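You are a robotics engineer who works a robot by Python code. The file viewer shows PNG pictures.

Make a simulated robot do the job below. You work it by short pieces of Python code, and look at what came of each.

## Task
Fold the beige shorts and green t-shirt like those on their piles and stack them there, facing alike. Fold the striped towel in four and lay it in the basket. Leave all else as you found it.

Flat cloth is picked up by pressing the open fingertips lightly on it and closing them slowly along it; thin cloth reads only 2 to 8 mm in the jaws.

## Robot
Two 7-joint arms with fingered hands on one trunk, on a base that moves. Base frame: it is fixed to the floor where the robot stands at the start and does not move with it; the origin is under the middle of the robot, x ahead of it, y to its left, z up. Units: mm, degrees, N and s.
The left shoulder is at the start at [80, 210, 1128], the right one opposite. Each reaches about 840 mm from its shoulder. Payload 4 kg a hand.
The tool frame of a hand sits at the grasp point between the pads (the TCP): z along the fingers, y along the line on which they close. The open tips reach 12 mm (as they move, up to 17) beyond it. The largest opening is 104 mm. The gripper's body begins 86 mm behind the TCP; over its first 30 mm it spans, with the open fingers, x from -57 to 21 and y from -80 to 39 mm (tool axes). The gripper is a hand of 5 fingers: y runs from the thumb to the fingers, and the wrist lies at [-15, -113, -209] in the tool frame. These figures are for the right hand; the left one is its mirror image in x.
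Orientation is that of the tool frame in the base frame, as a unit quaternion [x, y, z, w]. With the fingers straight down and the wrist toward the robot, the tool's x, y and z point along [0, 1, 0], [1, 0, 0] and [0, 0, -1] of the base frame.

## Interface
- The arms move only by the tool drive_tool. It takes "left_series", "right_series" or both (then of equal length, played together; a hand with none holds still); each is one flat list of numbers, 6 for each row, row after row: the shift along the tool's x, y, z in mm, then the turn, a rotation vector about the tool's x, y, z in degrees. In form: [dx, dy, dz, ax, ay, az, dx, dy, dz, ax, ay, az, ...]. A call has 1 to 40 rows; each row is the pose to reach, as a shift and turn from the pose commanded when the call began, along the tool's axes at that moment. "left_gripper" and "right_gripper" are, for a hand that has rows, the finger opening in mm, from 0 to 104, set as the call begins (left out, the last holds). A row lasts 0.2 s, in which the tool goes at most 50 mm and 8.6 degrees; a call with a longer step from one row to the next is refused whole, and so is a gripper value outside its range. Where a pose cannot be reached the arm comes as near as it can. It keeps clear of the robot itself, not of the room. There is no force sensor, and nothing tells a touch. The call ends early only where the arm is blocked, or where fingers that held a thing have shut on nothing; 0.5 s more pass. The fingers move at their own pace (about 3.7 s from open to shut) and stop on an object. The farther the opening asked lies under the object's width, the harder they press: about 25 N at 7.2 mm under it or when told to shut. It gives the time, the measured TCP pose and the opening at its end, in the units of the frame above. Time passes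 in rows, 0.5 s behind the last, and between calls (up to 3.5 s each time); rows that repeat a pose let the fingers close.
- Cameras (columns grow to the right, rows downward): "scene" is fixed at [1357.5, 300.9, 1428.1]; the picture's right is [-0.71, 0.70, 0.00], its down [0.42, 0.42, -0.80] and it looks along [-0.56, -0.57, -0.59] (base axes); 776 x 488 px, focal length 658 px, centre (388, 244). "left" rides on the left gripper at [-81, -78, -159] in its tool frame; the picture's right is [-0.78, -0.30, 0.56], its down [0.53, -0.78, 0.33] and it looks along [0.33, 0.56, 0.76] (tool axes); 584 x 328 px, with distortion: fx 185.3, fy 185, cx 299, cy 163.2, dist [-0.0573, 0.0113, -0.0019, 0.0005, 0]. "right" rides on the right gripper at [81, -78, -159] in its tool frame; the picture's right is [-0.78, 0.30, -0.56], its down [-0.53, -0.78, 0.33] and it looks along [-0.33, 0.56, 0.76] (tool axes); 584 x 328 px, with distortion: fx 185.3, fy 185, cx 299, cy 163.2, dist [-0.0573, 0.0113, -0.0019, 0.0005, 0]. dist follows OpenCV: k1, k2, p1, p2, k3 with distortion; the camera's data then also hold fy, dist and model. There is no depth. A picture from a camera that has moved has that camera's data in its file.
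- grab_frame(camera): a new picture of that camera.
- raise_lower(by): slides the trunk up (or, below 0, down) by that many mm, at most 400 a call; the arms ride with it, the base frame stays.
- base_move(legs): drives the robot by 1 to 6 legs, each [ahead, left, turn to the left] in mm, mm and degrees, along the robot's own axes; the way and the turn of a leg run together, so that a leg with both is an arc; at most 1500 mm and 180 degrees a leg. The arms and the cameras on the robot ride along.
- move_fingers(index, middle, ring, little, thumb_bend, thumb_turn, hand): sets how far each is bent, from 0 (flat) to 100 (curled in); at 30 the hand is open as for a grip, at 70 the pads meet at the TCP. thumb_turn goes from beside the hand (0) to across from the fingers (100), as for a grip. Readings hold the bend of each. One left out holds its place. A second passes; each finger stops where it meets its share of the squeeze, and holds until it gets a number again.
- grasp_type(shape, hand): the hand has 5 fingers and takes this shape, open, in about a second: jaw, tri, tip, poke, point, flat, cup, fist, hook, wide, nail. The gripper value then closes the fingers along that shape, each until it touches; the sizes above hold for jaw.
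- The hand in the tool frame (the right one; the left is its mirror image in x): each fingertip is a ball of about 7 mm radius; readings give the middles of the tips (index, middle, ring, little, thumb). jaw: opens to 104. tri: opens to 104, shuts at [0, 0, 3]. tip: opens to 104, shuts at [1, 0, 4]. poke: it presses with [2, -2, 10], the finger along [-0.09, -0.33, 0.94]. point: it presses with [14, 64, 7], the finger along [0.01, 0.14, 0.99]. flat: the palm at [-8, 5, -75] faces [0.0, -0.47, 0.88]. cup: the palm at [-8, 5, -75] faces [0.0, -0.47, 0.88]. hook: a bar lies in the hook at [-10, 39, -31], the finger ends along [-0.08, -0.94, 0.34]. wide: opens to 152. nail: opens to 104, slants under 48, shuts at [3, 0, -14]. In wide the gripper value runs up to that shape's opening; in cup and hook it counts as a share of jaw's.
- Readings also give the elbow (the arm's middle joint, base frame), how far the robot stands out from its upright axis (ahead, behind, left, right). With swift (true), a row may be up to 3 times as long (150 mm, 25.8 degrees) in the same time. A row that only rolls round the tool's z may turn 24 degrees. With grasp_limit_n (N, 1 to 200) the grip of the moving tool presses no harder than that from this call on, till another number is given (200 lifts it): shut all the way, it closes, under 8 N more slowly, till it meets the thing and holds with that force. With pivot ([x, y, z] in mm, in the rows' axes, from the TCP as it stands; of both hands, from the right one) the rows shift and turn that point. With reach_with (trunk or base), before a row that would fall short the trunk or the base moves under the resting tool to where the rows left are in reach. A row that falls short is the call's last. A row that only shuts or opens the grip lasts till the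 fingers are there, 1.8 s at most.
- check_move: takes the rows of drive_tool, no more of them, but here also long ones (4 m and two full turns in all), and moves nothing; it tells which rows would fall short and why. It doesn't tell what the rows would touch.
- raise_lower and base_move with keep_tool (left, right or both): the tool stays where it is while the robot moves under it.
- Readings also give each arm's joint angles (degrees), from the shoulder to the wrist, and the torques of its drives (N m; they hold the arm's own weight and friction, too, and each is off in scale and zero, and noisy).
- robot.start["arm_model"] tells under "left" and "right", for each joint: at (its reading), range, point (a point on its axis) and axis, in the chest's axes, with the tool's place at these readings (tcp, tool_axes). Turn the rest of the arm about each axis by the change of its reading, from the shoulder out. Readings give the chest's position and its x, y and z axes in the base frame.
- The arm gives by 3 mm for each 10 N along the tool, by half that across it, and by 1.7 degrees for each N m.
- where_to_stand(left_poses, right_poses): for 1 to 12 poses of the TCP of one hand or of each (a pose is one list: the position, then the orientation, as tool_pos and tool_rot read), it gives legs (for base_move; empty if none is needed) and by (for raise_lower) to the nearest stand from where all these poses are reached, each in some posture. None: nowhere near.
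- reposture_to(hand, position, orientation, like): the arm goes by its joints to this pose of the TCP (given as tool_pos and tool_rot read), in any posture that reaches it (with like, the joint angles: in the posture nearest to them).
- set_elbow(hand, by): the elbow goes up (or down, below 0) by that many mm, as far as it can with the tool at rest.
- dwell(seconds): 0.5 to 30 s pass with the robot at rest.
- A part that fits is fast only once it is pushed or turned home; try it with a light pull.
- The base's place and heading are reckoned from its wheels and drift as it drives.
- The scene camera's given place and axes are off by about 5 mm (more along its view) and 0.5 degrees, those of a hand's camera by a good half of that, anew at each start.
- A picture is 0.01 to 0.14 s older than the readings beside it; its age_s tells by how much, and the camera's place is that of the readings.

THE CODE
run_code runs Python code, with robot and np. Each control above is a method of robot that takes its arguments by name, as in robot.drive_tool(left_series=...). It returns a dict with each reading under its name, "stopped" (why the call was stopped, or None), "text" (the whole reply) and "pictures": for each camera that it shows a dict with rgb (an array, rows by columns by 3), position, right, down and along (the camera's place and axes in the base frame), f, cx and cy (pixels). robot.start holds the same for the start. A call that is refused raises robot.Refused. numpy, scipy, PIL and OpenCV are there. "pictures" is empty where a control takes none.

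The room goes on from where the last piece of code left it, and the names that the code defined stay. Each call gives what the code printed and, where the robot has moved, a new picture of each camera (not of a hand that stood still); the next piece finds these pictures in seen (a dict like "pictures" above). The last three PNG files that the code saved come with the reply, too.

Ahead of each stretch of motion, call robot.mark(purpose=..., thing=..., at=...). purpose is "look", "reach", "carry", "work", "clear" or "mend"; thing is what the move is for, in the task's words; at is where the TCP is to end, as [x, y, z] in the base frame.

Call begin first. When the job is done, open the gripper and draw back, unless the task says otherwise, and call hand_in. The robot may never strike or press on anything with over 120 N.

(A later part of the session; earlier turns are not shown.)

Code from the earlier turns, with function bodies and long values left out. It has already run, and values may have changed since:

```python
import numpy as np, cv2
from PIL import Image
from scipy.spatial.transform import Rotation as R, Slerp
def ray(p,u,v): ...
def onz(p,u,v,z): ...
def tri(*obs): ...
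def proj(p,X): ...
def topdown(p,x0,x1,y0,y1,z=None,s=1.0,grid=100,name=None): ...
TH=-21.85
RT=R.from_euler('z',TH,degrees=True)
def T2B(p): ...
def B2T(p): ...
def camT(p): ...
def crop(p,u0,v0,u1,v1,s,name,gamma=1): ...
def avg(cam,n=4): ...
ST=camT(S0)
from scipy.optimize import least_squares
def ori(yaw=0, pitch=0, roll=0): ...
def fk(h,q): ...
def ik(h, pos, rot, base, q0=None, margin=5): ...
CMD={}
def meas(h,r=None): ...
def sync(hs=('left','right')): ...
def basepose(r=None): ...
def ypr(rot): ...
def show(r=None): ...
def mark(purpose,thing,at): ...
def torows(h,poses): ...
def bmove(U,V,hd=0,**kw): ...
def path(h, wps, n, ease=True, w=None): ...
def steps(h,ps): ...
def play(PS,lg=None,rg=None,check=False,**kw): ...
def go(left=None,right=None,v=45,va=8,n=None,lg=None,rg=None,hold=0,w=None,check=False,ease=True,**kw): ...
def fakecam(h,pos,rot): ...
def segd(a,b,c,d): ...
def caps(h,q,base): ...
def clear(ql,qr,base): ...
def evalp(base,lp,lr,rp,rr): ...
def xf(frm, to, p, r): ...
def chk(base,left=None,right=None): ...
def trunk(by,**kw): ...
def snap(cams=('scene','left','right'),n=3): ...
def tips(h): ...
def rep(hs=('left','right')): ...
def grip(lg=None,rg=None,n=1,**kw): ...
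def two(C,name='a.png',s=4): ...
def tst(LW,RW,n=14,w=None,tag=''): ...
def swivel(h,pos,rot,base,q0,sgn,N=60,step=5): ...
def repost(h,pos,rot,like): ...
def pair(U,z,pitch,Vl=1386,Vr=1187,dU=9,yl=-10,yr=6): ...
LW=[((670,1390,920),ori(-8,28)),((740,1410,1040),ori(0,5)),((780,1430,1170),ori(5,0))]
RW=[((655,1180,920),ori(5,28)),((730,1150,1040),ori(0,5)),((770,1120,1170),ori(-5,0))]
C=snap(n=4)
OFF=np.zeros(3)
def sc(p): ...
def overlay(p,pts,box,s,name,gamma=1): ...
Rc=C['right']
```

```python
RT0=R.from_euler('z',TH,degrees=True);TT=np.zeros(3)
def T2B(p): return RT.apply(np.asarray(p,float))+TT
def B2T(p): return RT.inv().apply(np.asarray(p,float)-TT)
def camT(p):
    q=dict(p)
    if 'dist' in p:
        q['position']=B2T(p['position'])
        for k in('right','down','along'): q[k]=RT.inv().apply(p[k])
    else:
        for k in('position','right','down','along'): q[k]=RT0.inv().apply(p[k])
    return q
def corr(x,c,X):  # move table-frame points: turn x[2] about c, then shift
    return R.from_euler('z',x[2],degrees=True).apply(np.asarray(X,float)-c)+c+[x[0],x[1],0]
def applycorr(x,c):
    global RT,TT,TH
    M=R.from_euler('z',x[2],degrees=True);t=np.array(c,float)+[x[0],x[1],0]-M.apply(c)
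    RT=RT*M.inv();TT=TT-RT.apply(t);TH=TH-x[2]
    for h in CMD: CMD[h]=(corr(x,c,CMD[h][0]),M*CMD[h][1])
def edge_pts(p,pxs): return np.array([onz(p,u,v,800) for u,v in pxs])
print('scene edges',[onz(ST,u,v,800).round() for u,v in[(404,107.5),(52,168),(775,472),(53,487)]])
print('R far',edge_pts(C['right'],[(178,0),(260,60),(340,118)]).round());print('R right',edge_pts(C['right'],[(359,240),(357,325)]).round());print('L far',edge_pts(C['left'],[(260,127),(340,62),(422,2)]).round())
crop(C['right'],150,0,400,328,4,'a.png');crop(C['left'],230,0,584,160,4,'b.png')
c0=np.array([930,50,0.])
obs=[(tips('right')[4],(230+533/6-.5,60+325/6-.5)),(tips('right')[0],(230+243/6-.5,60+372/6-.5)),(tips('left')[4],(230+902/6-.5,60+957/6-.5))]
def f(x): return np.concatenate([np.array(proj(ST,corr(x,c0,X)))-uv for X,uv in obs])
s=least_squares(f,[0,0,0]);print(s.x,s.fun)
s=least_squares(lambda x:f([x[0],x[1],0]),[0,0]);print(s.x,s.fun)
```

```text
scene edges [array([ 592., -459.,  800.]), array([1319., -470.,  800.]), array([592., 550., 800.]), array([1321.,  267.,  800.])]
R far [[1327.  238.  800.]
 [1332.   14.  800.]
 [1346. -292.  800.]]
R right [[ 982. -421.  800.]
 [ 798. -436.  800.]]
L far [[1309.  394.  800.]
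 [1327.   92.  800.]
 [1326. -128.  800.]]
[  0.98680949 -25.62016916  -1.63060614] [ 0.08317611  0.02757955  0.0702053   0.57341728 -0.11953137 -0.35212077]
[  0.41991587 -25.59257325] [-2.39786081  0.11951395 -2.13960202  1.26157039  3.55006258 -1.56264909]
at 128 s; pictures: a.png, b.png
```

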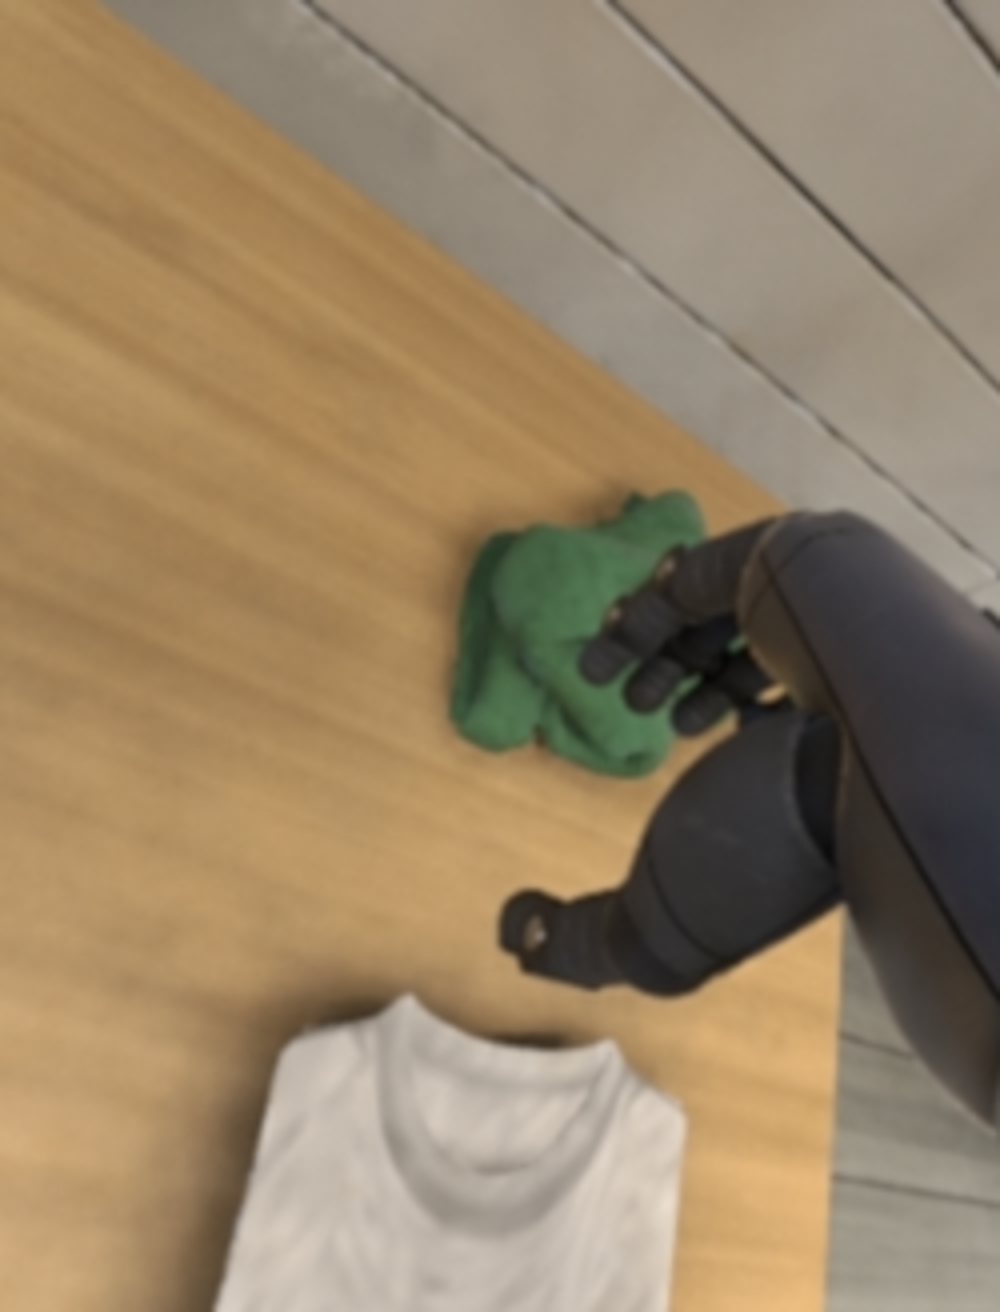

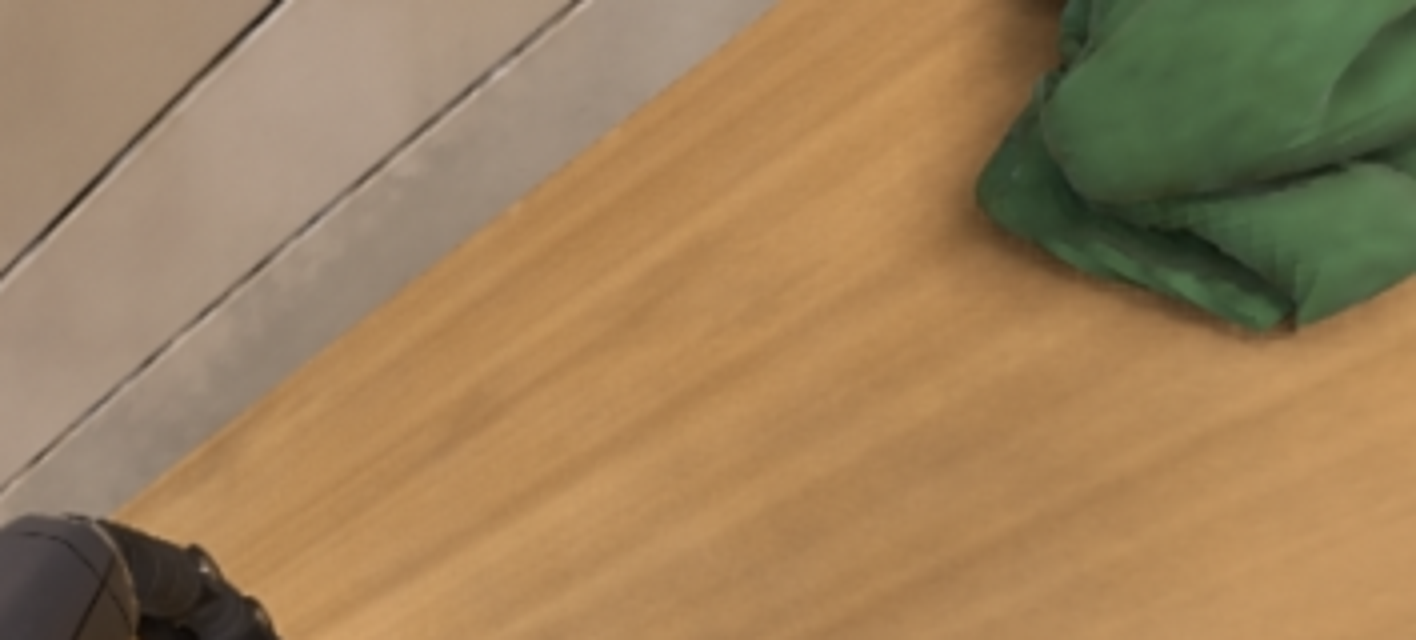

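```python
applycorr([1.,-25.6,-1.7],c0);sync();show()
mark('reach','green t-shirt',[1150,-260,880])
go(right=[((1090,-290,965),ori(-10))]);show()
C=snap(n=5)
crop(C['right'],130,30,380,300,5,'a.png',.7)
topdown(C['right'],950,1300,-420,-60,z=850,s=3,name='b.png',grid=50)
```

```text
t 127.5 stopped None base [ 3.8530e+02 -3.8600e+01 -9.0000e-01  1.2309e+03]
  left [946.3 183.3 988.1] [ 2.9 -0.2 -0.1] open 58.8 elbow [ 638.  423. 1218.] q [53, 87, -94, 98, 56, -64, 58] d [0. 0. 0.]
  right [ 925.1 -126.7  988.2] [-6.7  0.1 -0.1] open 59.9 elbow [ 670. -343. 1037.] q [20, 52, -57, 97, 18, -98, 50] d [0. 0. 0.]
t 130.0 stopped None base [ 3.8540e+02 -3.8600e+01 -9.0000e-01  1.2313e+03]
  left [946.5 182.2 988.3] [ 2.9 -0.2 -0.1] open 58.8 elbow [ 638.  423. 1218.] q [53, 87, -94, 99, 56, -64, 58] d [ 0.2 -1.1  0.2]
  right [1090.2 -290.2  964.9] [-10.   -0.1  -0.2] open 59.9 elbow [ 697. -368. 1090.] q [23, 64, -48, 54, 28, -70, 25] d [ 0.2 -0.2 -0.1]
at 130 s; pictures: scene, right, a.png, b.png
```

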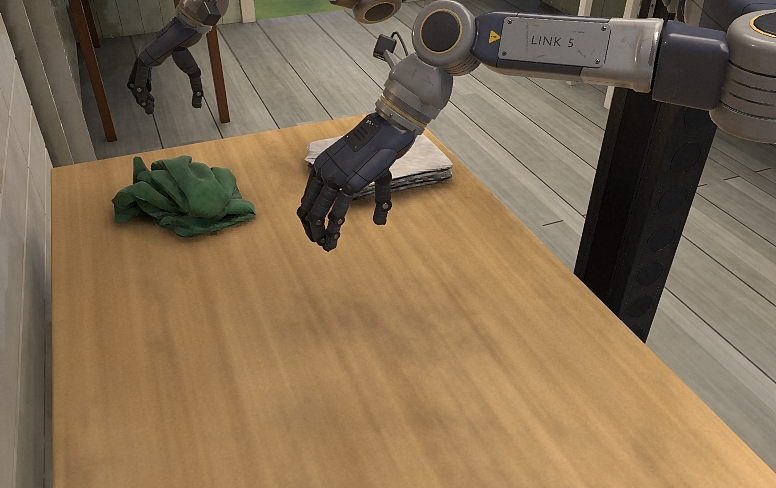

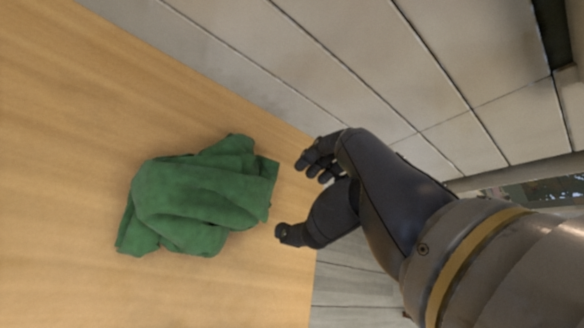

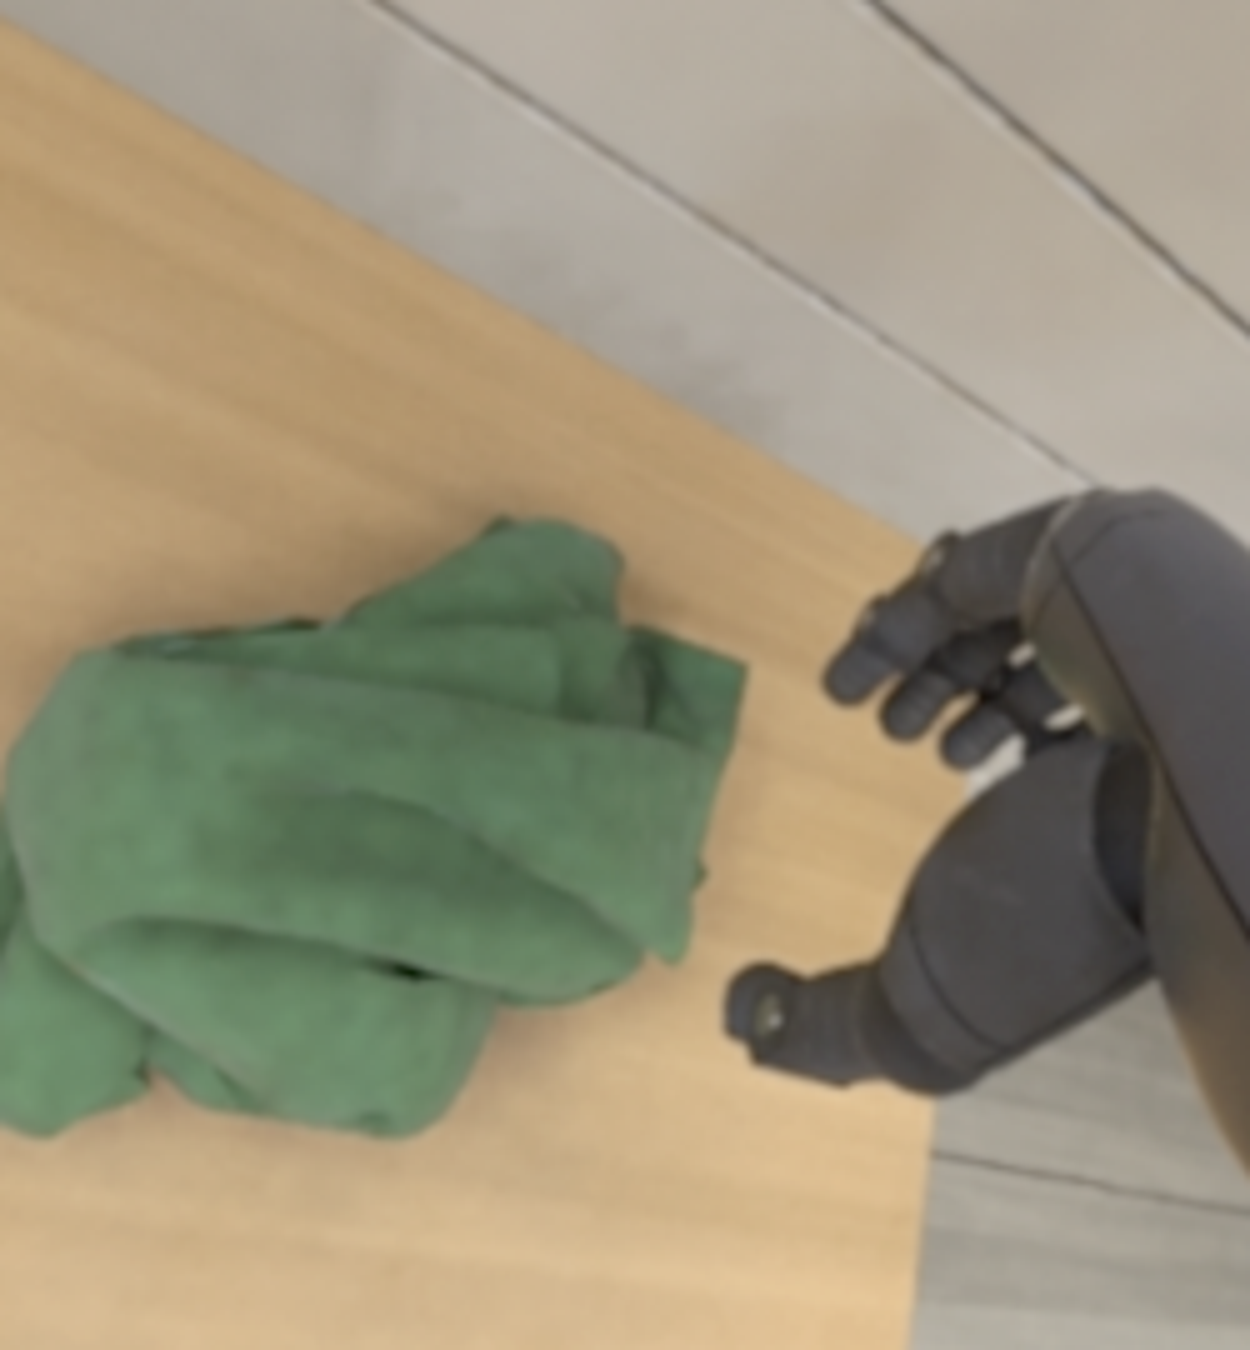

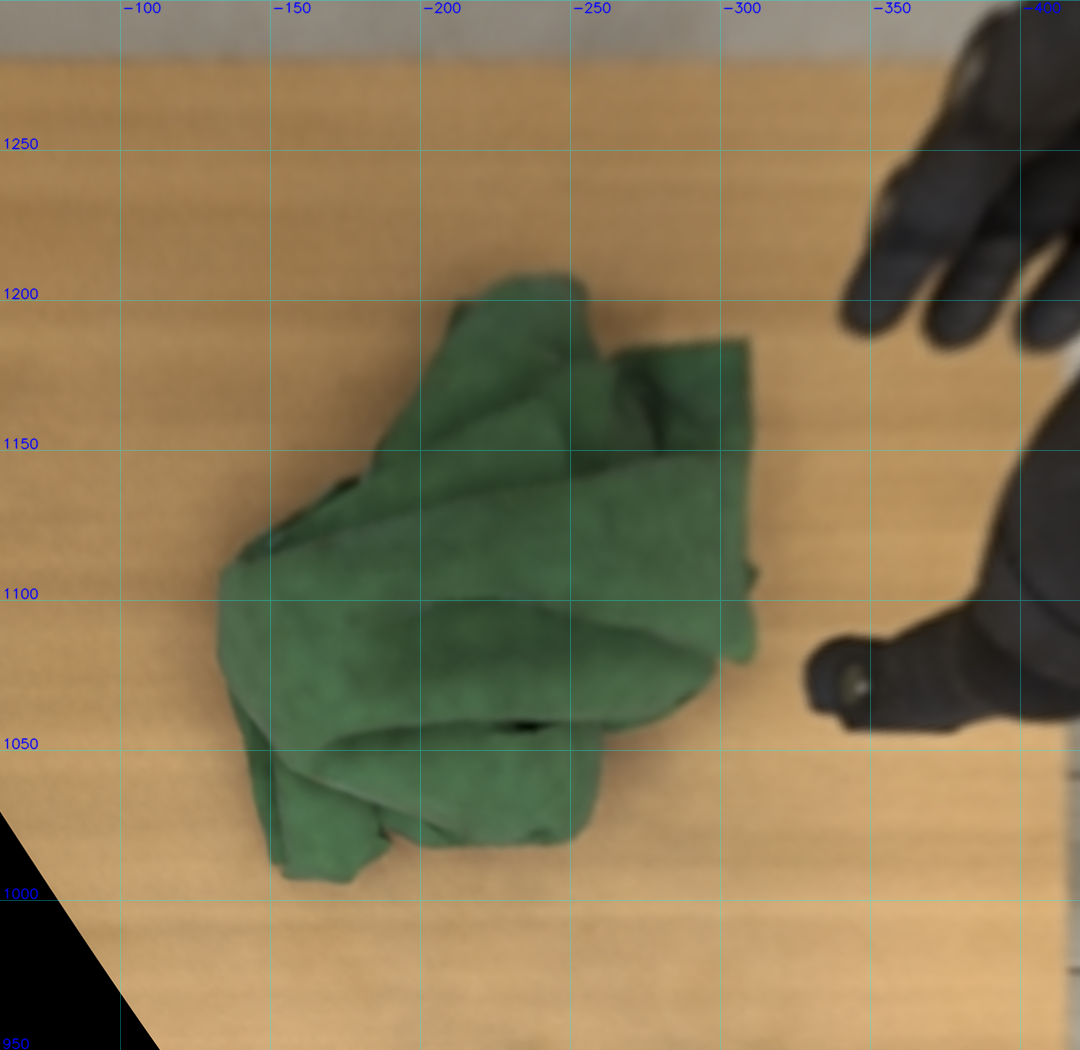

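```python
Sc=C['scene'];Rc=C['right']
for n,a,b_ in[('spike',(137.5,157),(279,163)),('top corner',(190.5,157),(265,221)),('top far',(153,163),(272,181)),('bulge',(205,215),(132,190)),('far',(113,201),(235,134))]:
    x,e=tri((Sc,*a),(Rc,*b_));print(n,x.round(),np.round(e,1))
for n,a,b_ in[('L collar',(290+275/8,105+655/8),(251,249))]: pass
def hull(p,thr=None):
    a=p['rgb'].astype(int);return (a[...,1]>a[...,0]+6)&(a[...,1]>a[...,2]+6)
crop(Sc,100,140,270,250,8,'a.png',.55)
```

```text
spike [1164. -295.  882.] [2.9 2.9]
top corner [1078. -306.  857.] [2.3 2.3]
top far [1141. -299.  862.] [1.5 1.5]
bulge [1078. -136.  837.] [5. 5.]
far [1211. -223.  843.] [4.8 4.8]
at 130 s; pictures: a.png
```

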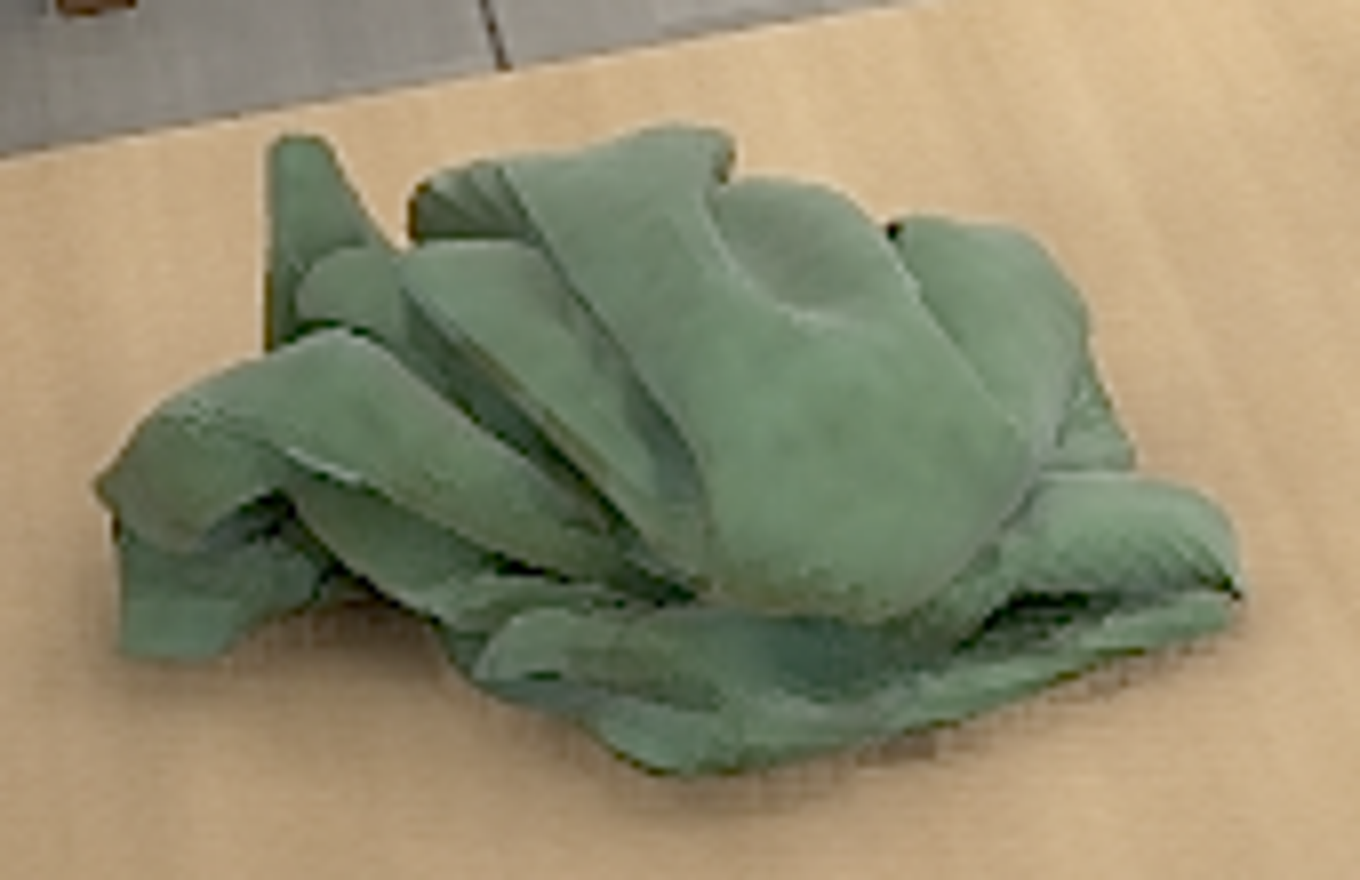

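```python
go(right=[((1166,-288,910),ori(-10,12))],rg=40,v=30);show()
C=snap(('scene','right'),4)
crop(C['right'],200,110,380,290,7,'a.png',.6);crop(C['scene'],70,90,230,240,7,'b.png',.6)
```

```text
t 131.4 stopped None base [ 3.8540e+02 -3.8600e+01 -9.0000e-01  1.2313e+03]
  left [946.4 182.3 988.3] [ 2.9 -0.2 -0.1] open 58.8 elbow [ 638.  423. 1218.] q [53, 87, -94, 99, 56, -64, 58] d [ 0.1 -1.   0.2]
  right [1166.6 -287.8  910.1] [-10.2  11.9   0.2] open 40.9 elbow [ 713. -331. 1089.] q [14, 64, -47, 33, 21, -42, 28] d [0.6 0.2 0.1]
at 131 s; pictures: scene, right, a.png, b.png
```

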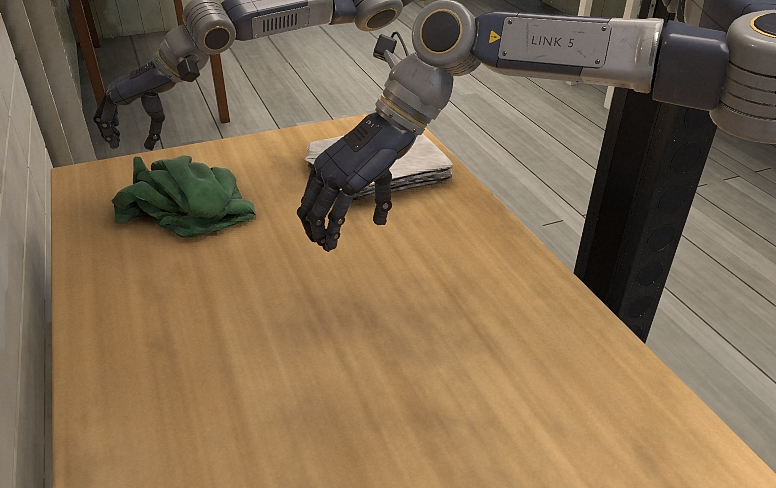

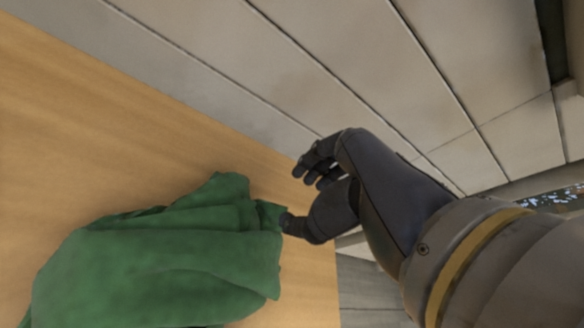

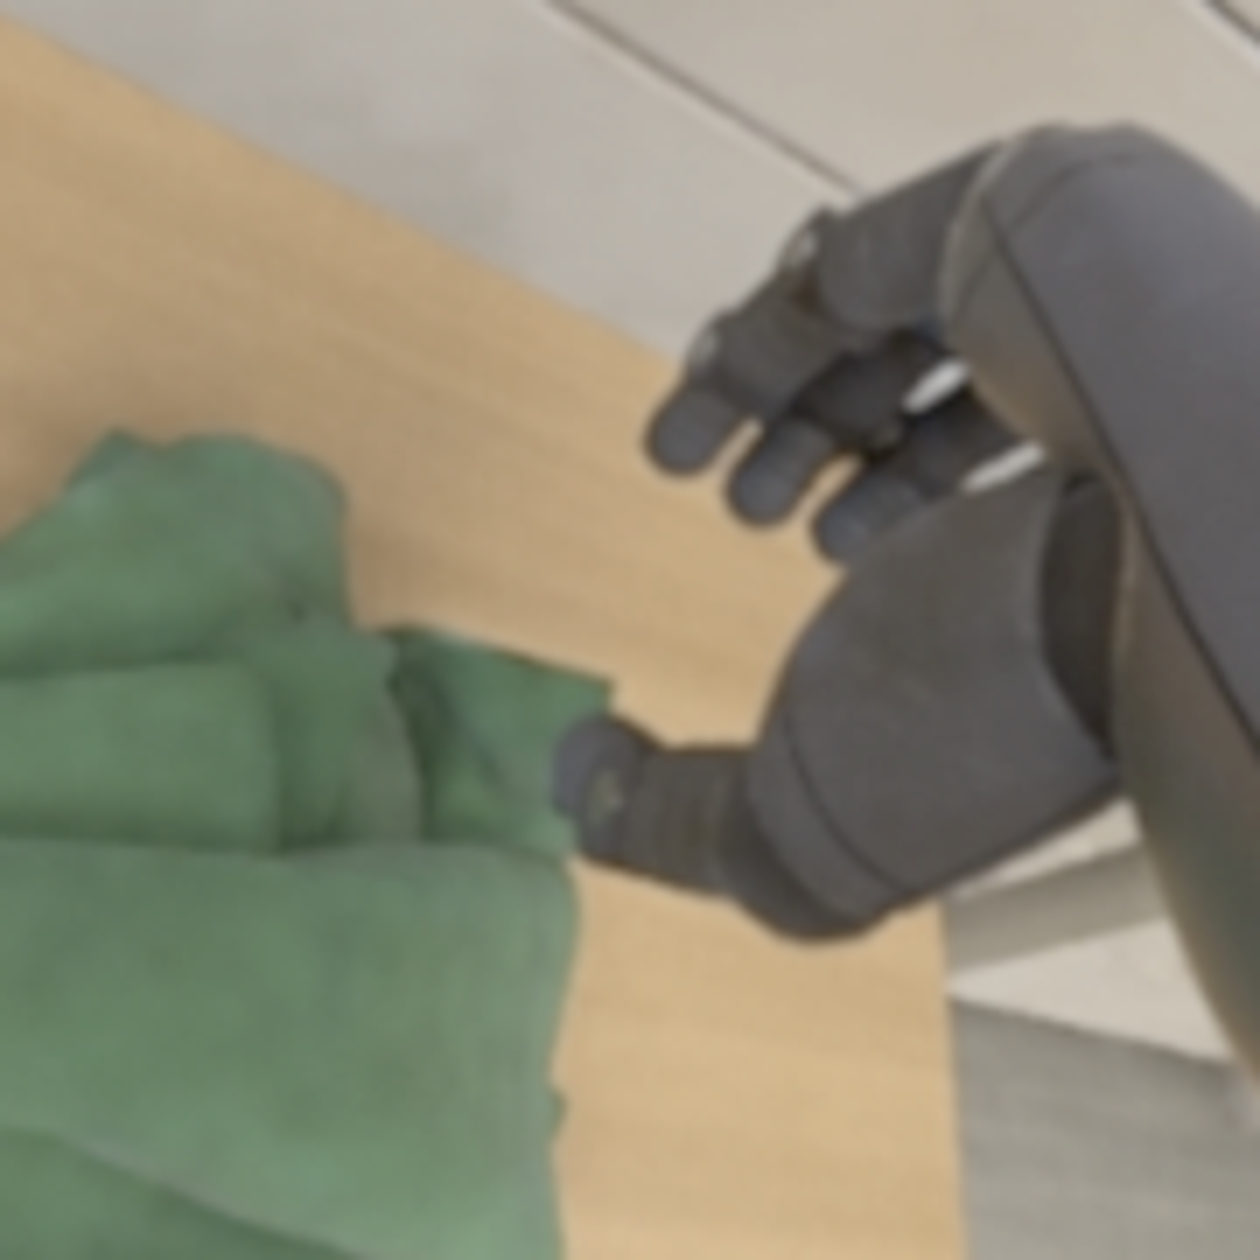

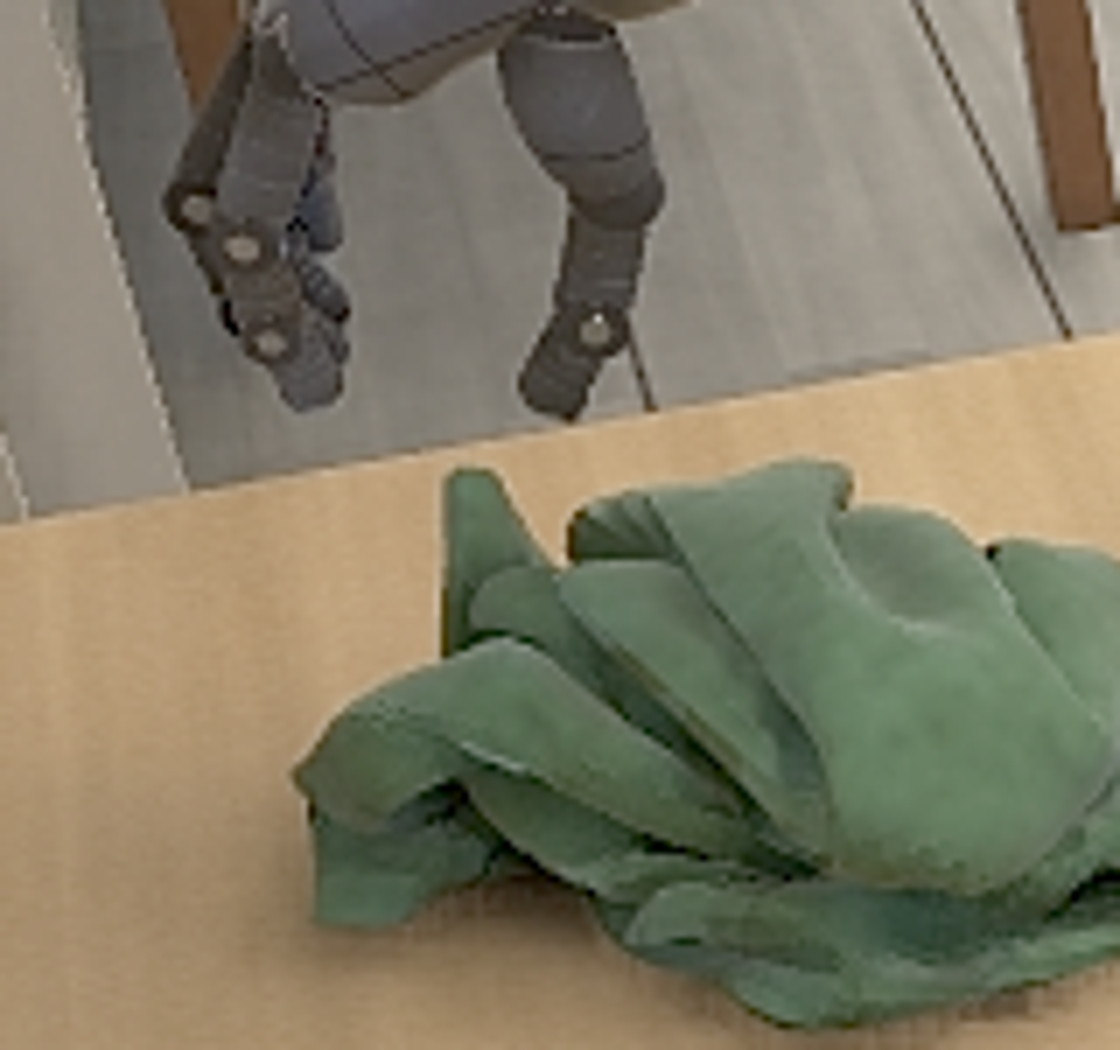

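```python
x,e=tri((C['scene'],137,157),(C['right'],287,207.3),(Rc,279,163));print(x,e)
go(right=[((x[0]+2,x[1]+9,x[2]-15),ori(-10,12))],v=18)
grip(rg=0,n=2);rep(['right'])
C=snap(('scene','right'),3);crop(C['right'],200,110,380,290,5,'a.png',.6)
mark('carry','green t-shirt',[1050,-200,1150])
go(right=[((1150,-275,940),ori(-10,12)),((1100,-240,1060),ori(-5,12))],v=35);show()
```

```text
[1165.67912238 -294.03530132  882.74009345] [3.495681359291924, 2.2554166921241974, 1.8161145077207408]
right cmd z 867.7 d [0.8 0.2 1.2] open 0.0 tipz [859.  857.4 861.5 874.7 857.4] bend [70.0, 71.0, 72.0, 72.0, 70.0, 100.0] tq [0.79, 17.48, 0.68, 5.33, -0.34, 0.71, -0.16]
t 138.5 stopped None base [ 3.8540e+02 -3.8600e+01 -9.0000e-01  1.2303e+03]
  left [946.7 182.3 988.1] [ 2.9 -0.2 -0.1] open 58.8 elbow [ 638.  423. 1218.] q [53, 87, -94, 99, 56, -64, 58] d [ 0.4 -1.   0. ]
  right [1100.2 -240.1 1060.9] [-4.9 12.1  0. ] open 0.0 elbow [ 706. -369. 1105.] q [22, 68, -48, 67, 26, -71, 29] d [ 0.2 -0.1  0.9]
at 139 s; pictures: scene, right, a.png
```

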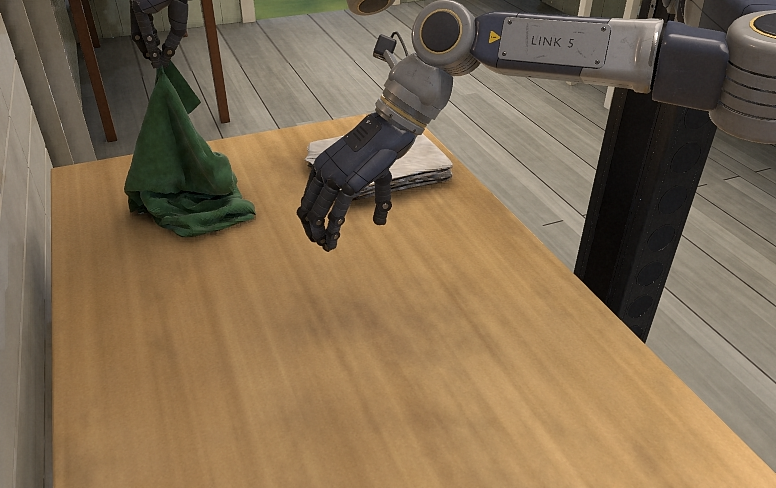

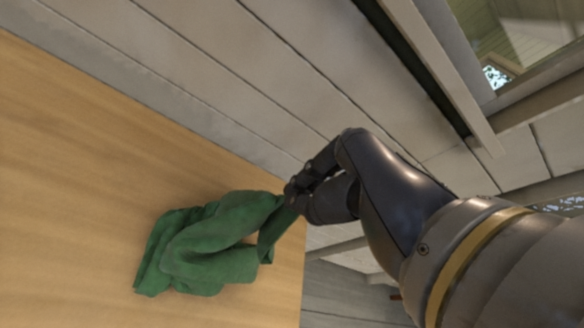

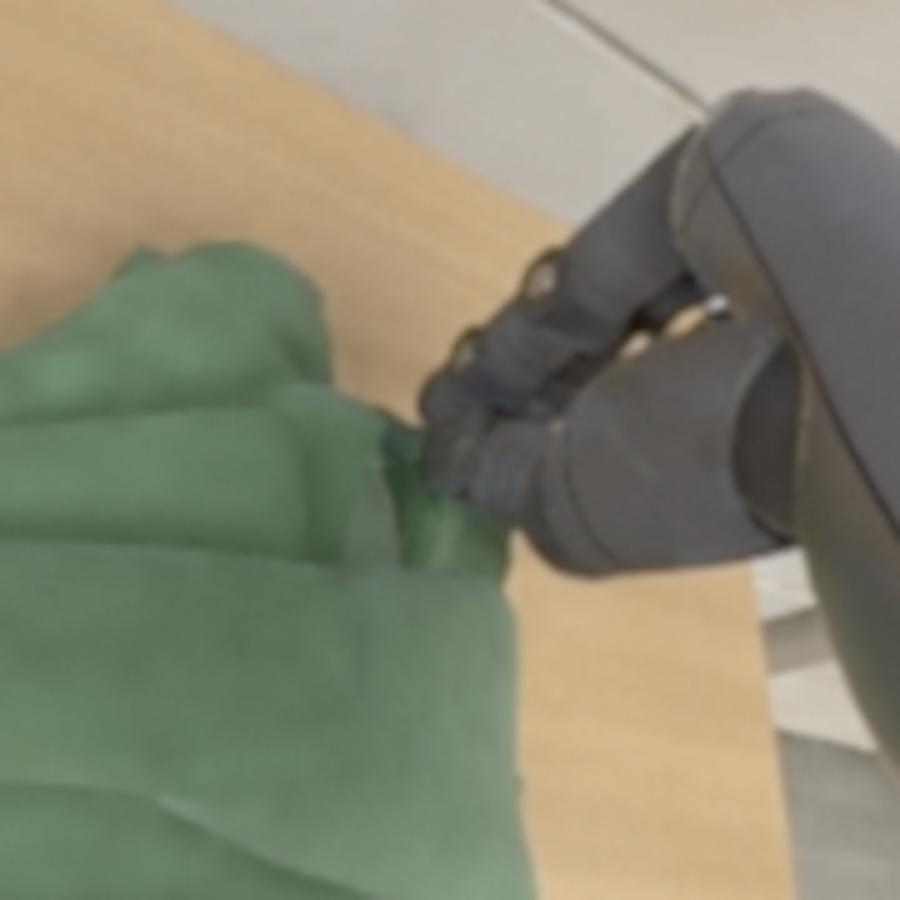

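```python
mark('carry','green t-shirt',[1000,180,1450])
RW=[((1080,-220,1250),ori(0,30)),((1050,-190,1450),ori(5,55))];LW=[((900,260,1000),ori(0,0)),((850,280,1020),ori(-10,10))]
if tst(LW,RW,14):
    go(left=LW,right=RW,v=45);show()
    C=snap(n=2);Image.fromarray(C['scene']['rgb']).save('a.png')
```

```text
every row is in reach
t 142.1 stopped None base [ 3.8540e+02 -3.8600e+01 -9.0000e-01  1.2276e+03]
  left [ 850.   278.9 1020.4] [-9.9 10.3 -0. ] open 58.8 elbow [ 445.  473. 1212.] q [92, 87, -93, 118, 67, -44, 25] d [-0.  -1.1  0.4]
  right [1050.2 -189.8 1450.1] [ 4.6 55.   0.1] open 0.0 elbow [ 732. -377. 1231.] q [22, 94, -35, 81, 26, -67, 29] d [0.2 0.2 0.1]
at 144 s; pictures: scene, right, left, a.png
```

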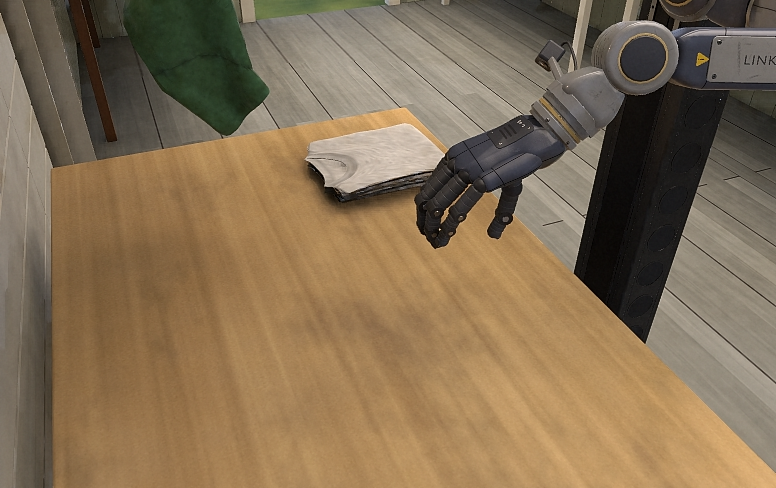

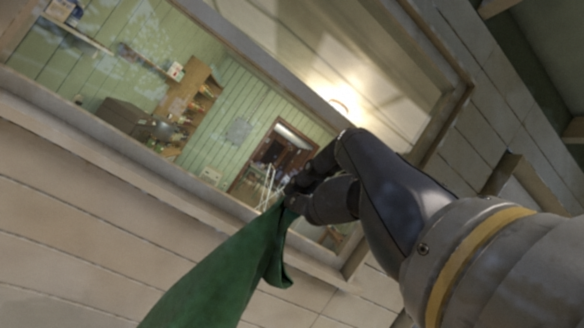

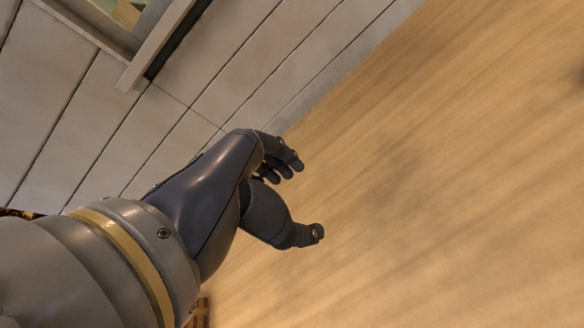

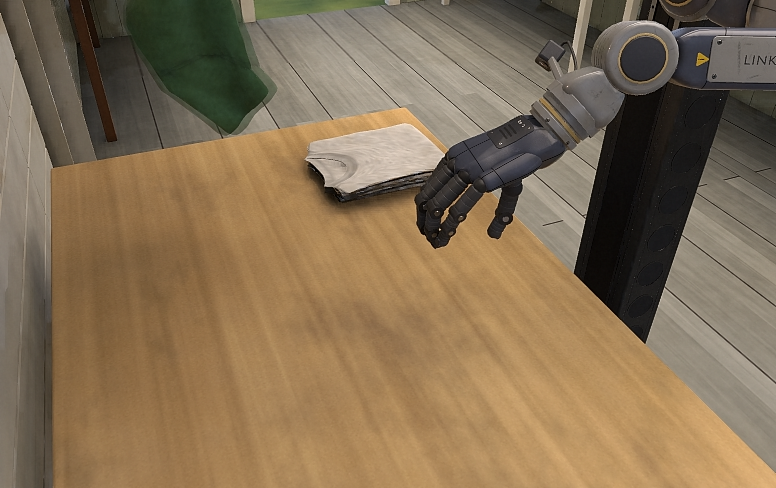

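```python
bmove(340,300,0);show()
mark('reach','green t-shirt',[900,380,1000])
LW=[((880,450,1060),ori(-35,45))];RW=[((950,200,1450),ori(15,55))]
if tst(LW,RW,10): go(left=LW,right=RW,v=25,lg=70);show()
robot.dwell(seconds=1.5)
C=snap(n=2)
crop(C['scene'],180,0,560,330,4,'a.png',.6);crop(C['left'],250,0,584,328,4,'b.png',.6)
```

```text
t 147.3 stopped None base [ 342.7  300.9   -0.  1227.6]
  left [ 801.1  623.8 1020.1] [-8.8 10.3  0.1] open 58.8 elbow [ 392.  809. 1212.] q [92, 87, -93, 118, 67, -44, 25] d [0. 0. 0.]
  right [1010.1  158.5 1450.5] [ 6.5 54.9 -0.1] open 0.0 elbow [ 696.  -35. 1231.] q [23, 94, -34, 81, 27, -67, 28] d [0. 0. 0.]
 every row is in reach
t 151.0 stopped None base [ 342.7  300.9   -0.  1227.5]
  left [ 880.1  449.9 1059.9] [-34.9  45.1   0.3] open 69.7 elbow [ 468.  785. 1113.] q [77, 67, -98, 112, 54, -9, 11] d [ 0.1 -0.1 -0.1]
  right [ 950.5  199.4 1449.8] [15.  54.7  0.2] open 0.0 elbow [ 696.  -35. 1224.] q [23, 93, -31, 91, 34, -72, 28] d [ 0.5 -0.6 -0.2]
at 156 s; pictures: scene, right, left, a.png, b.png
```

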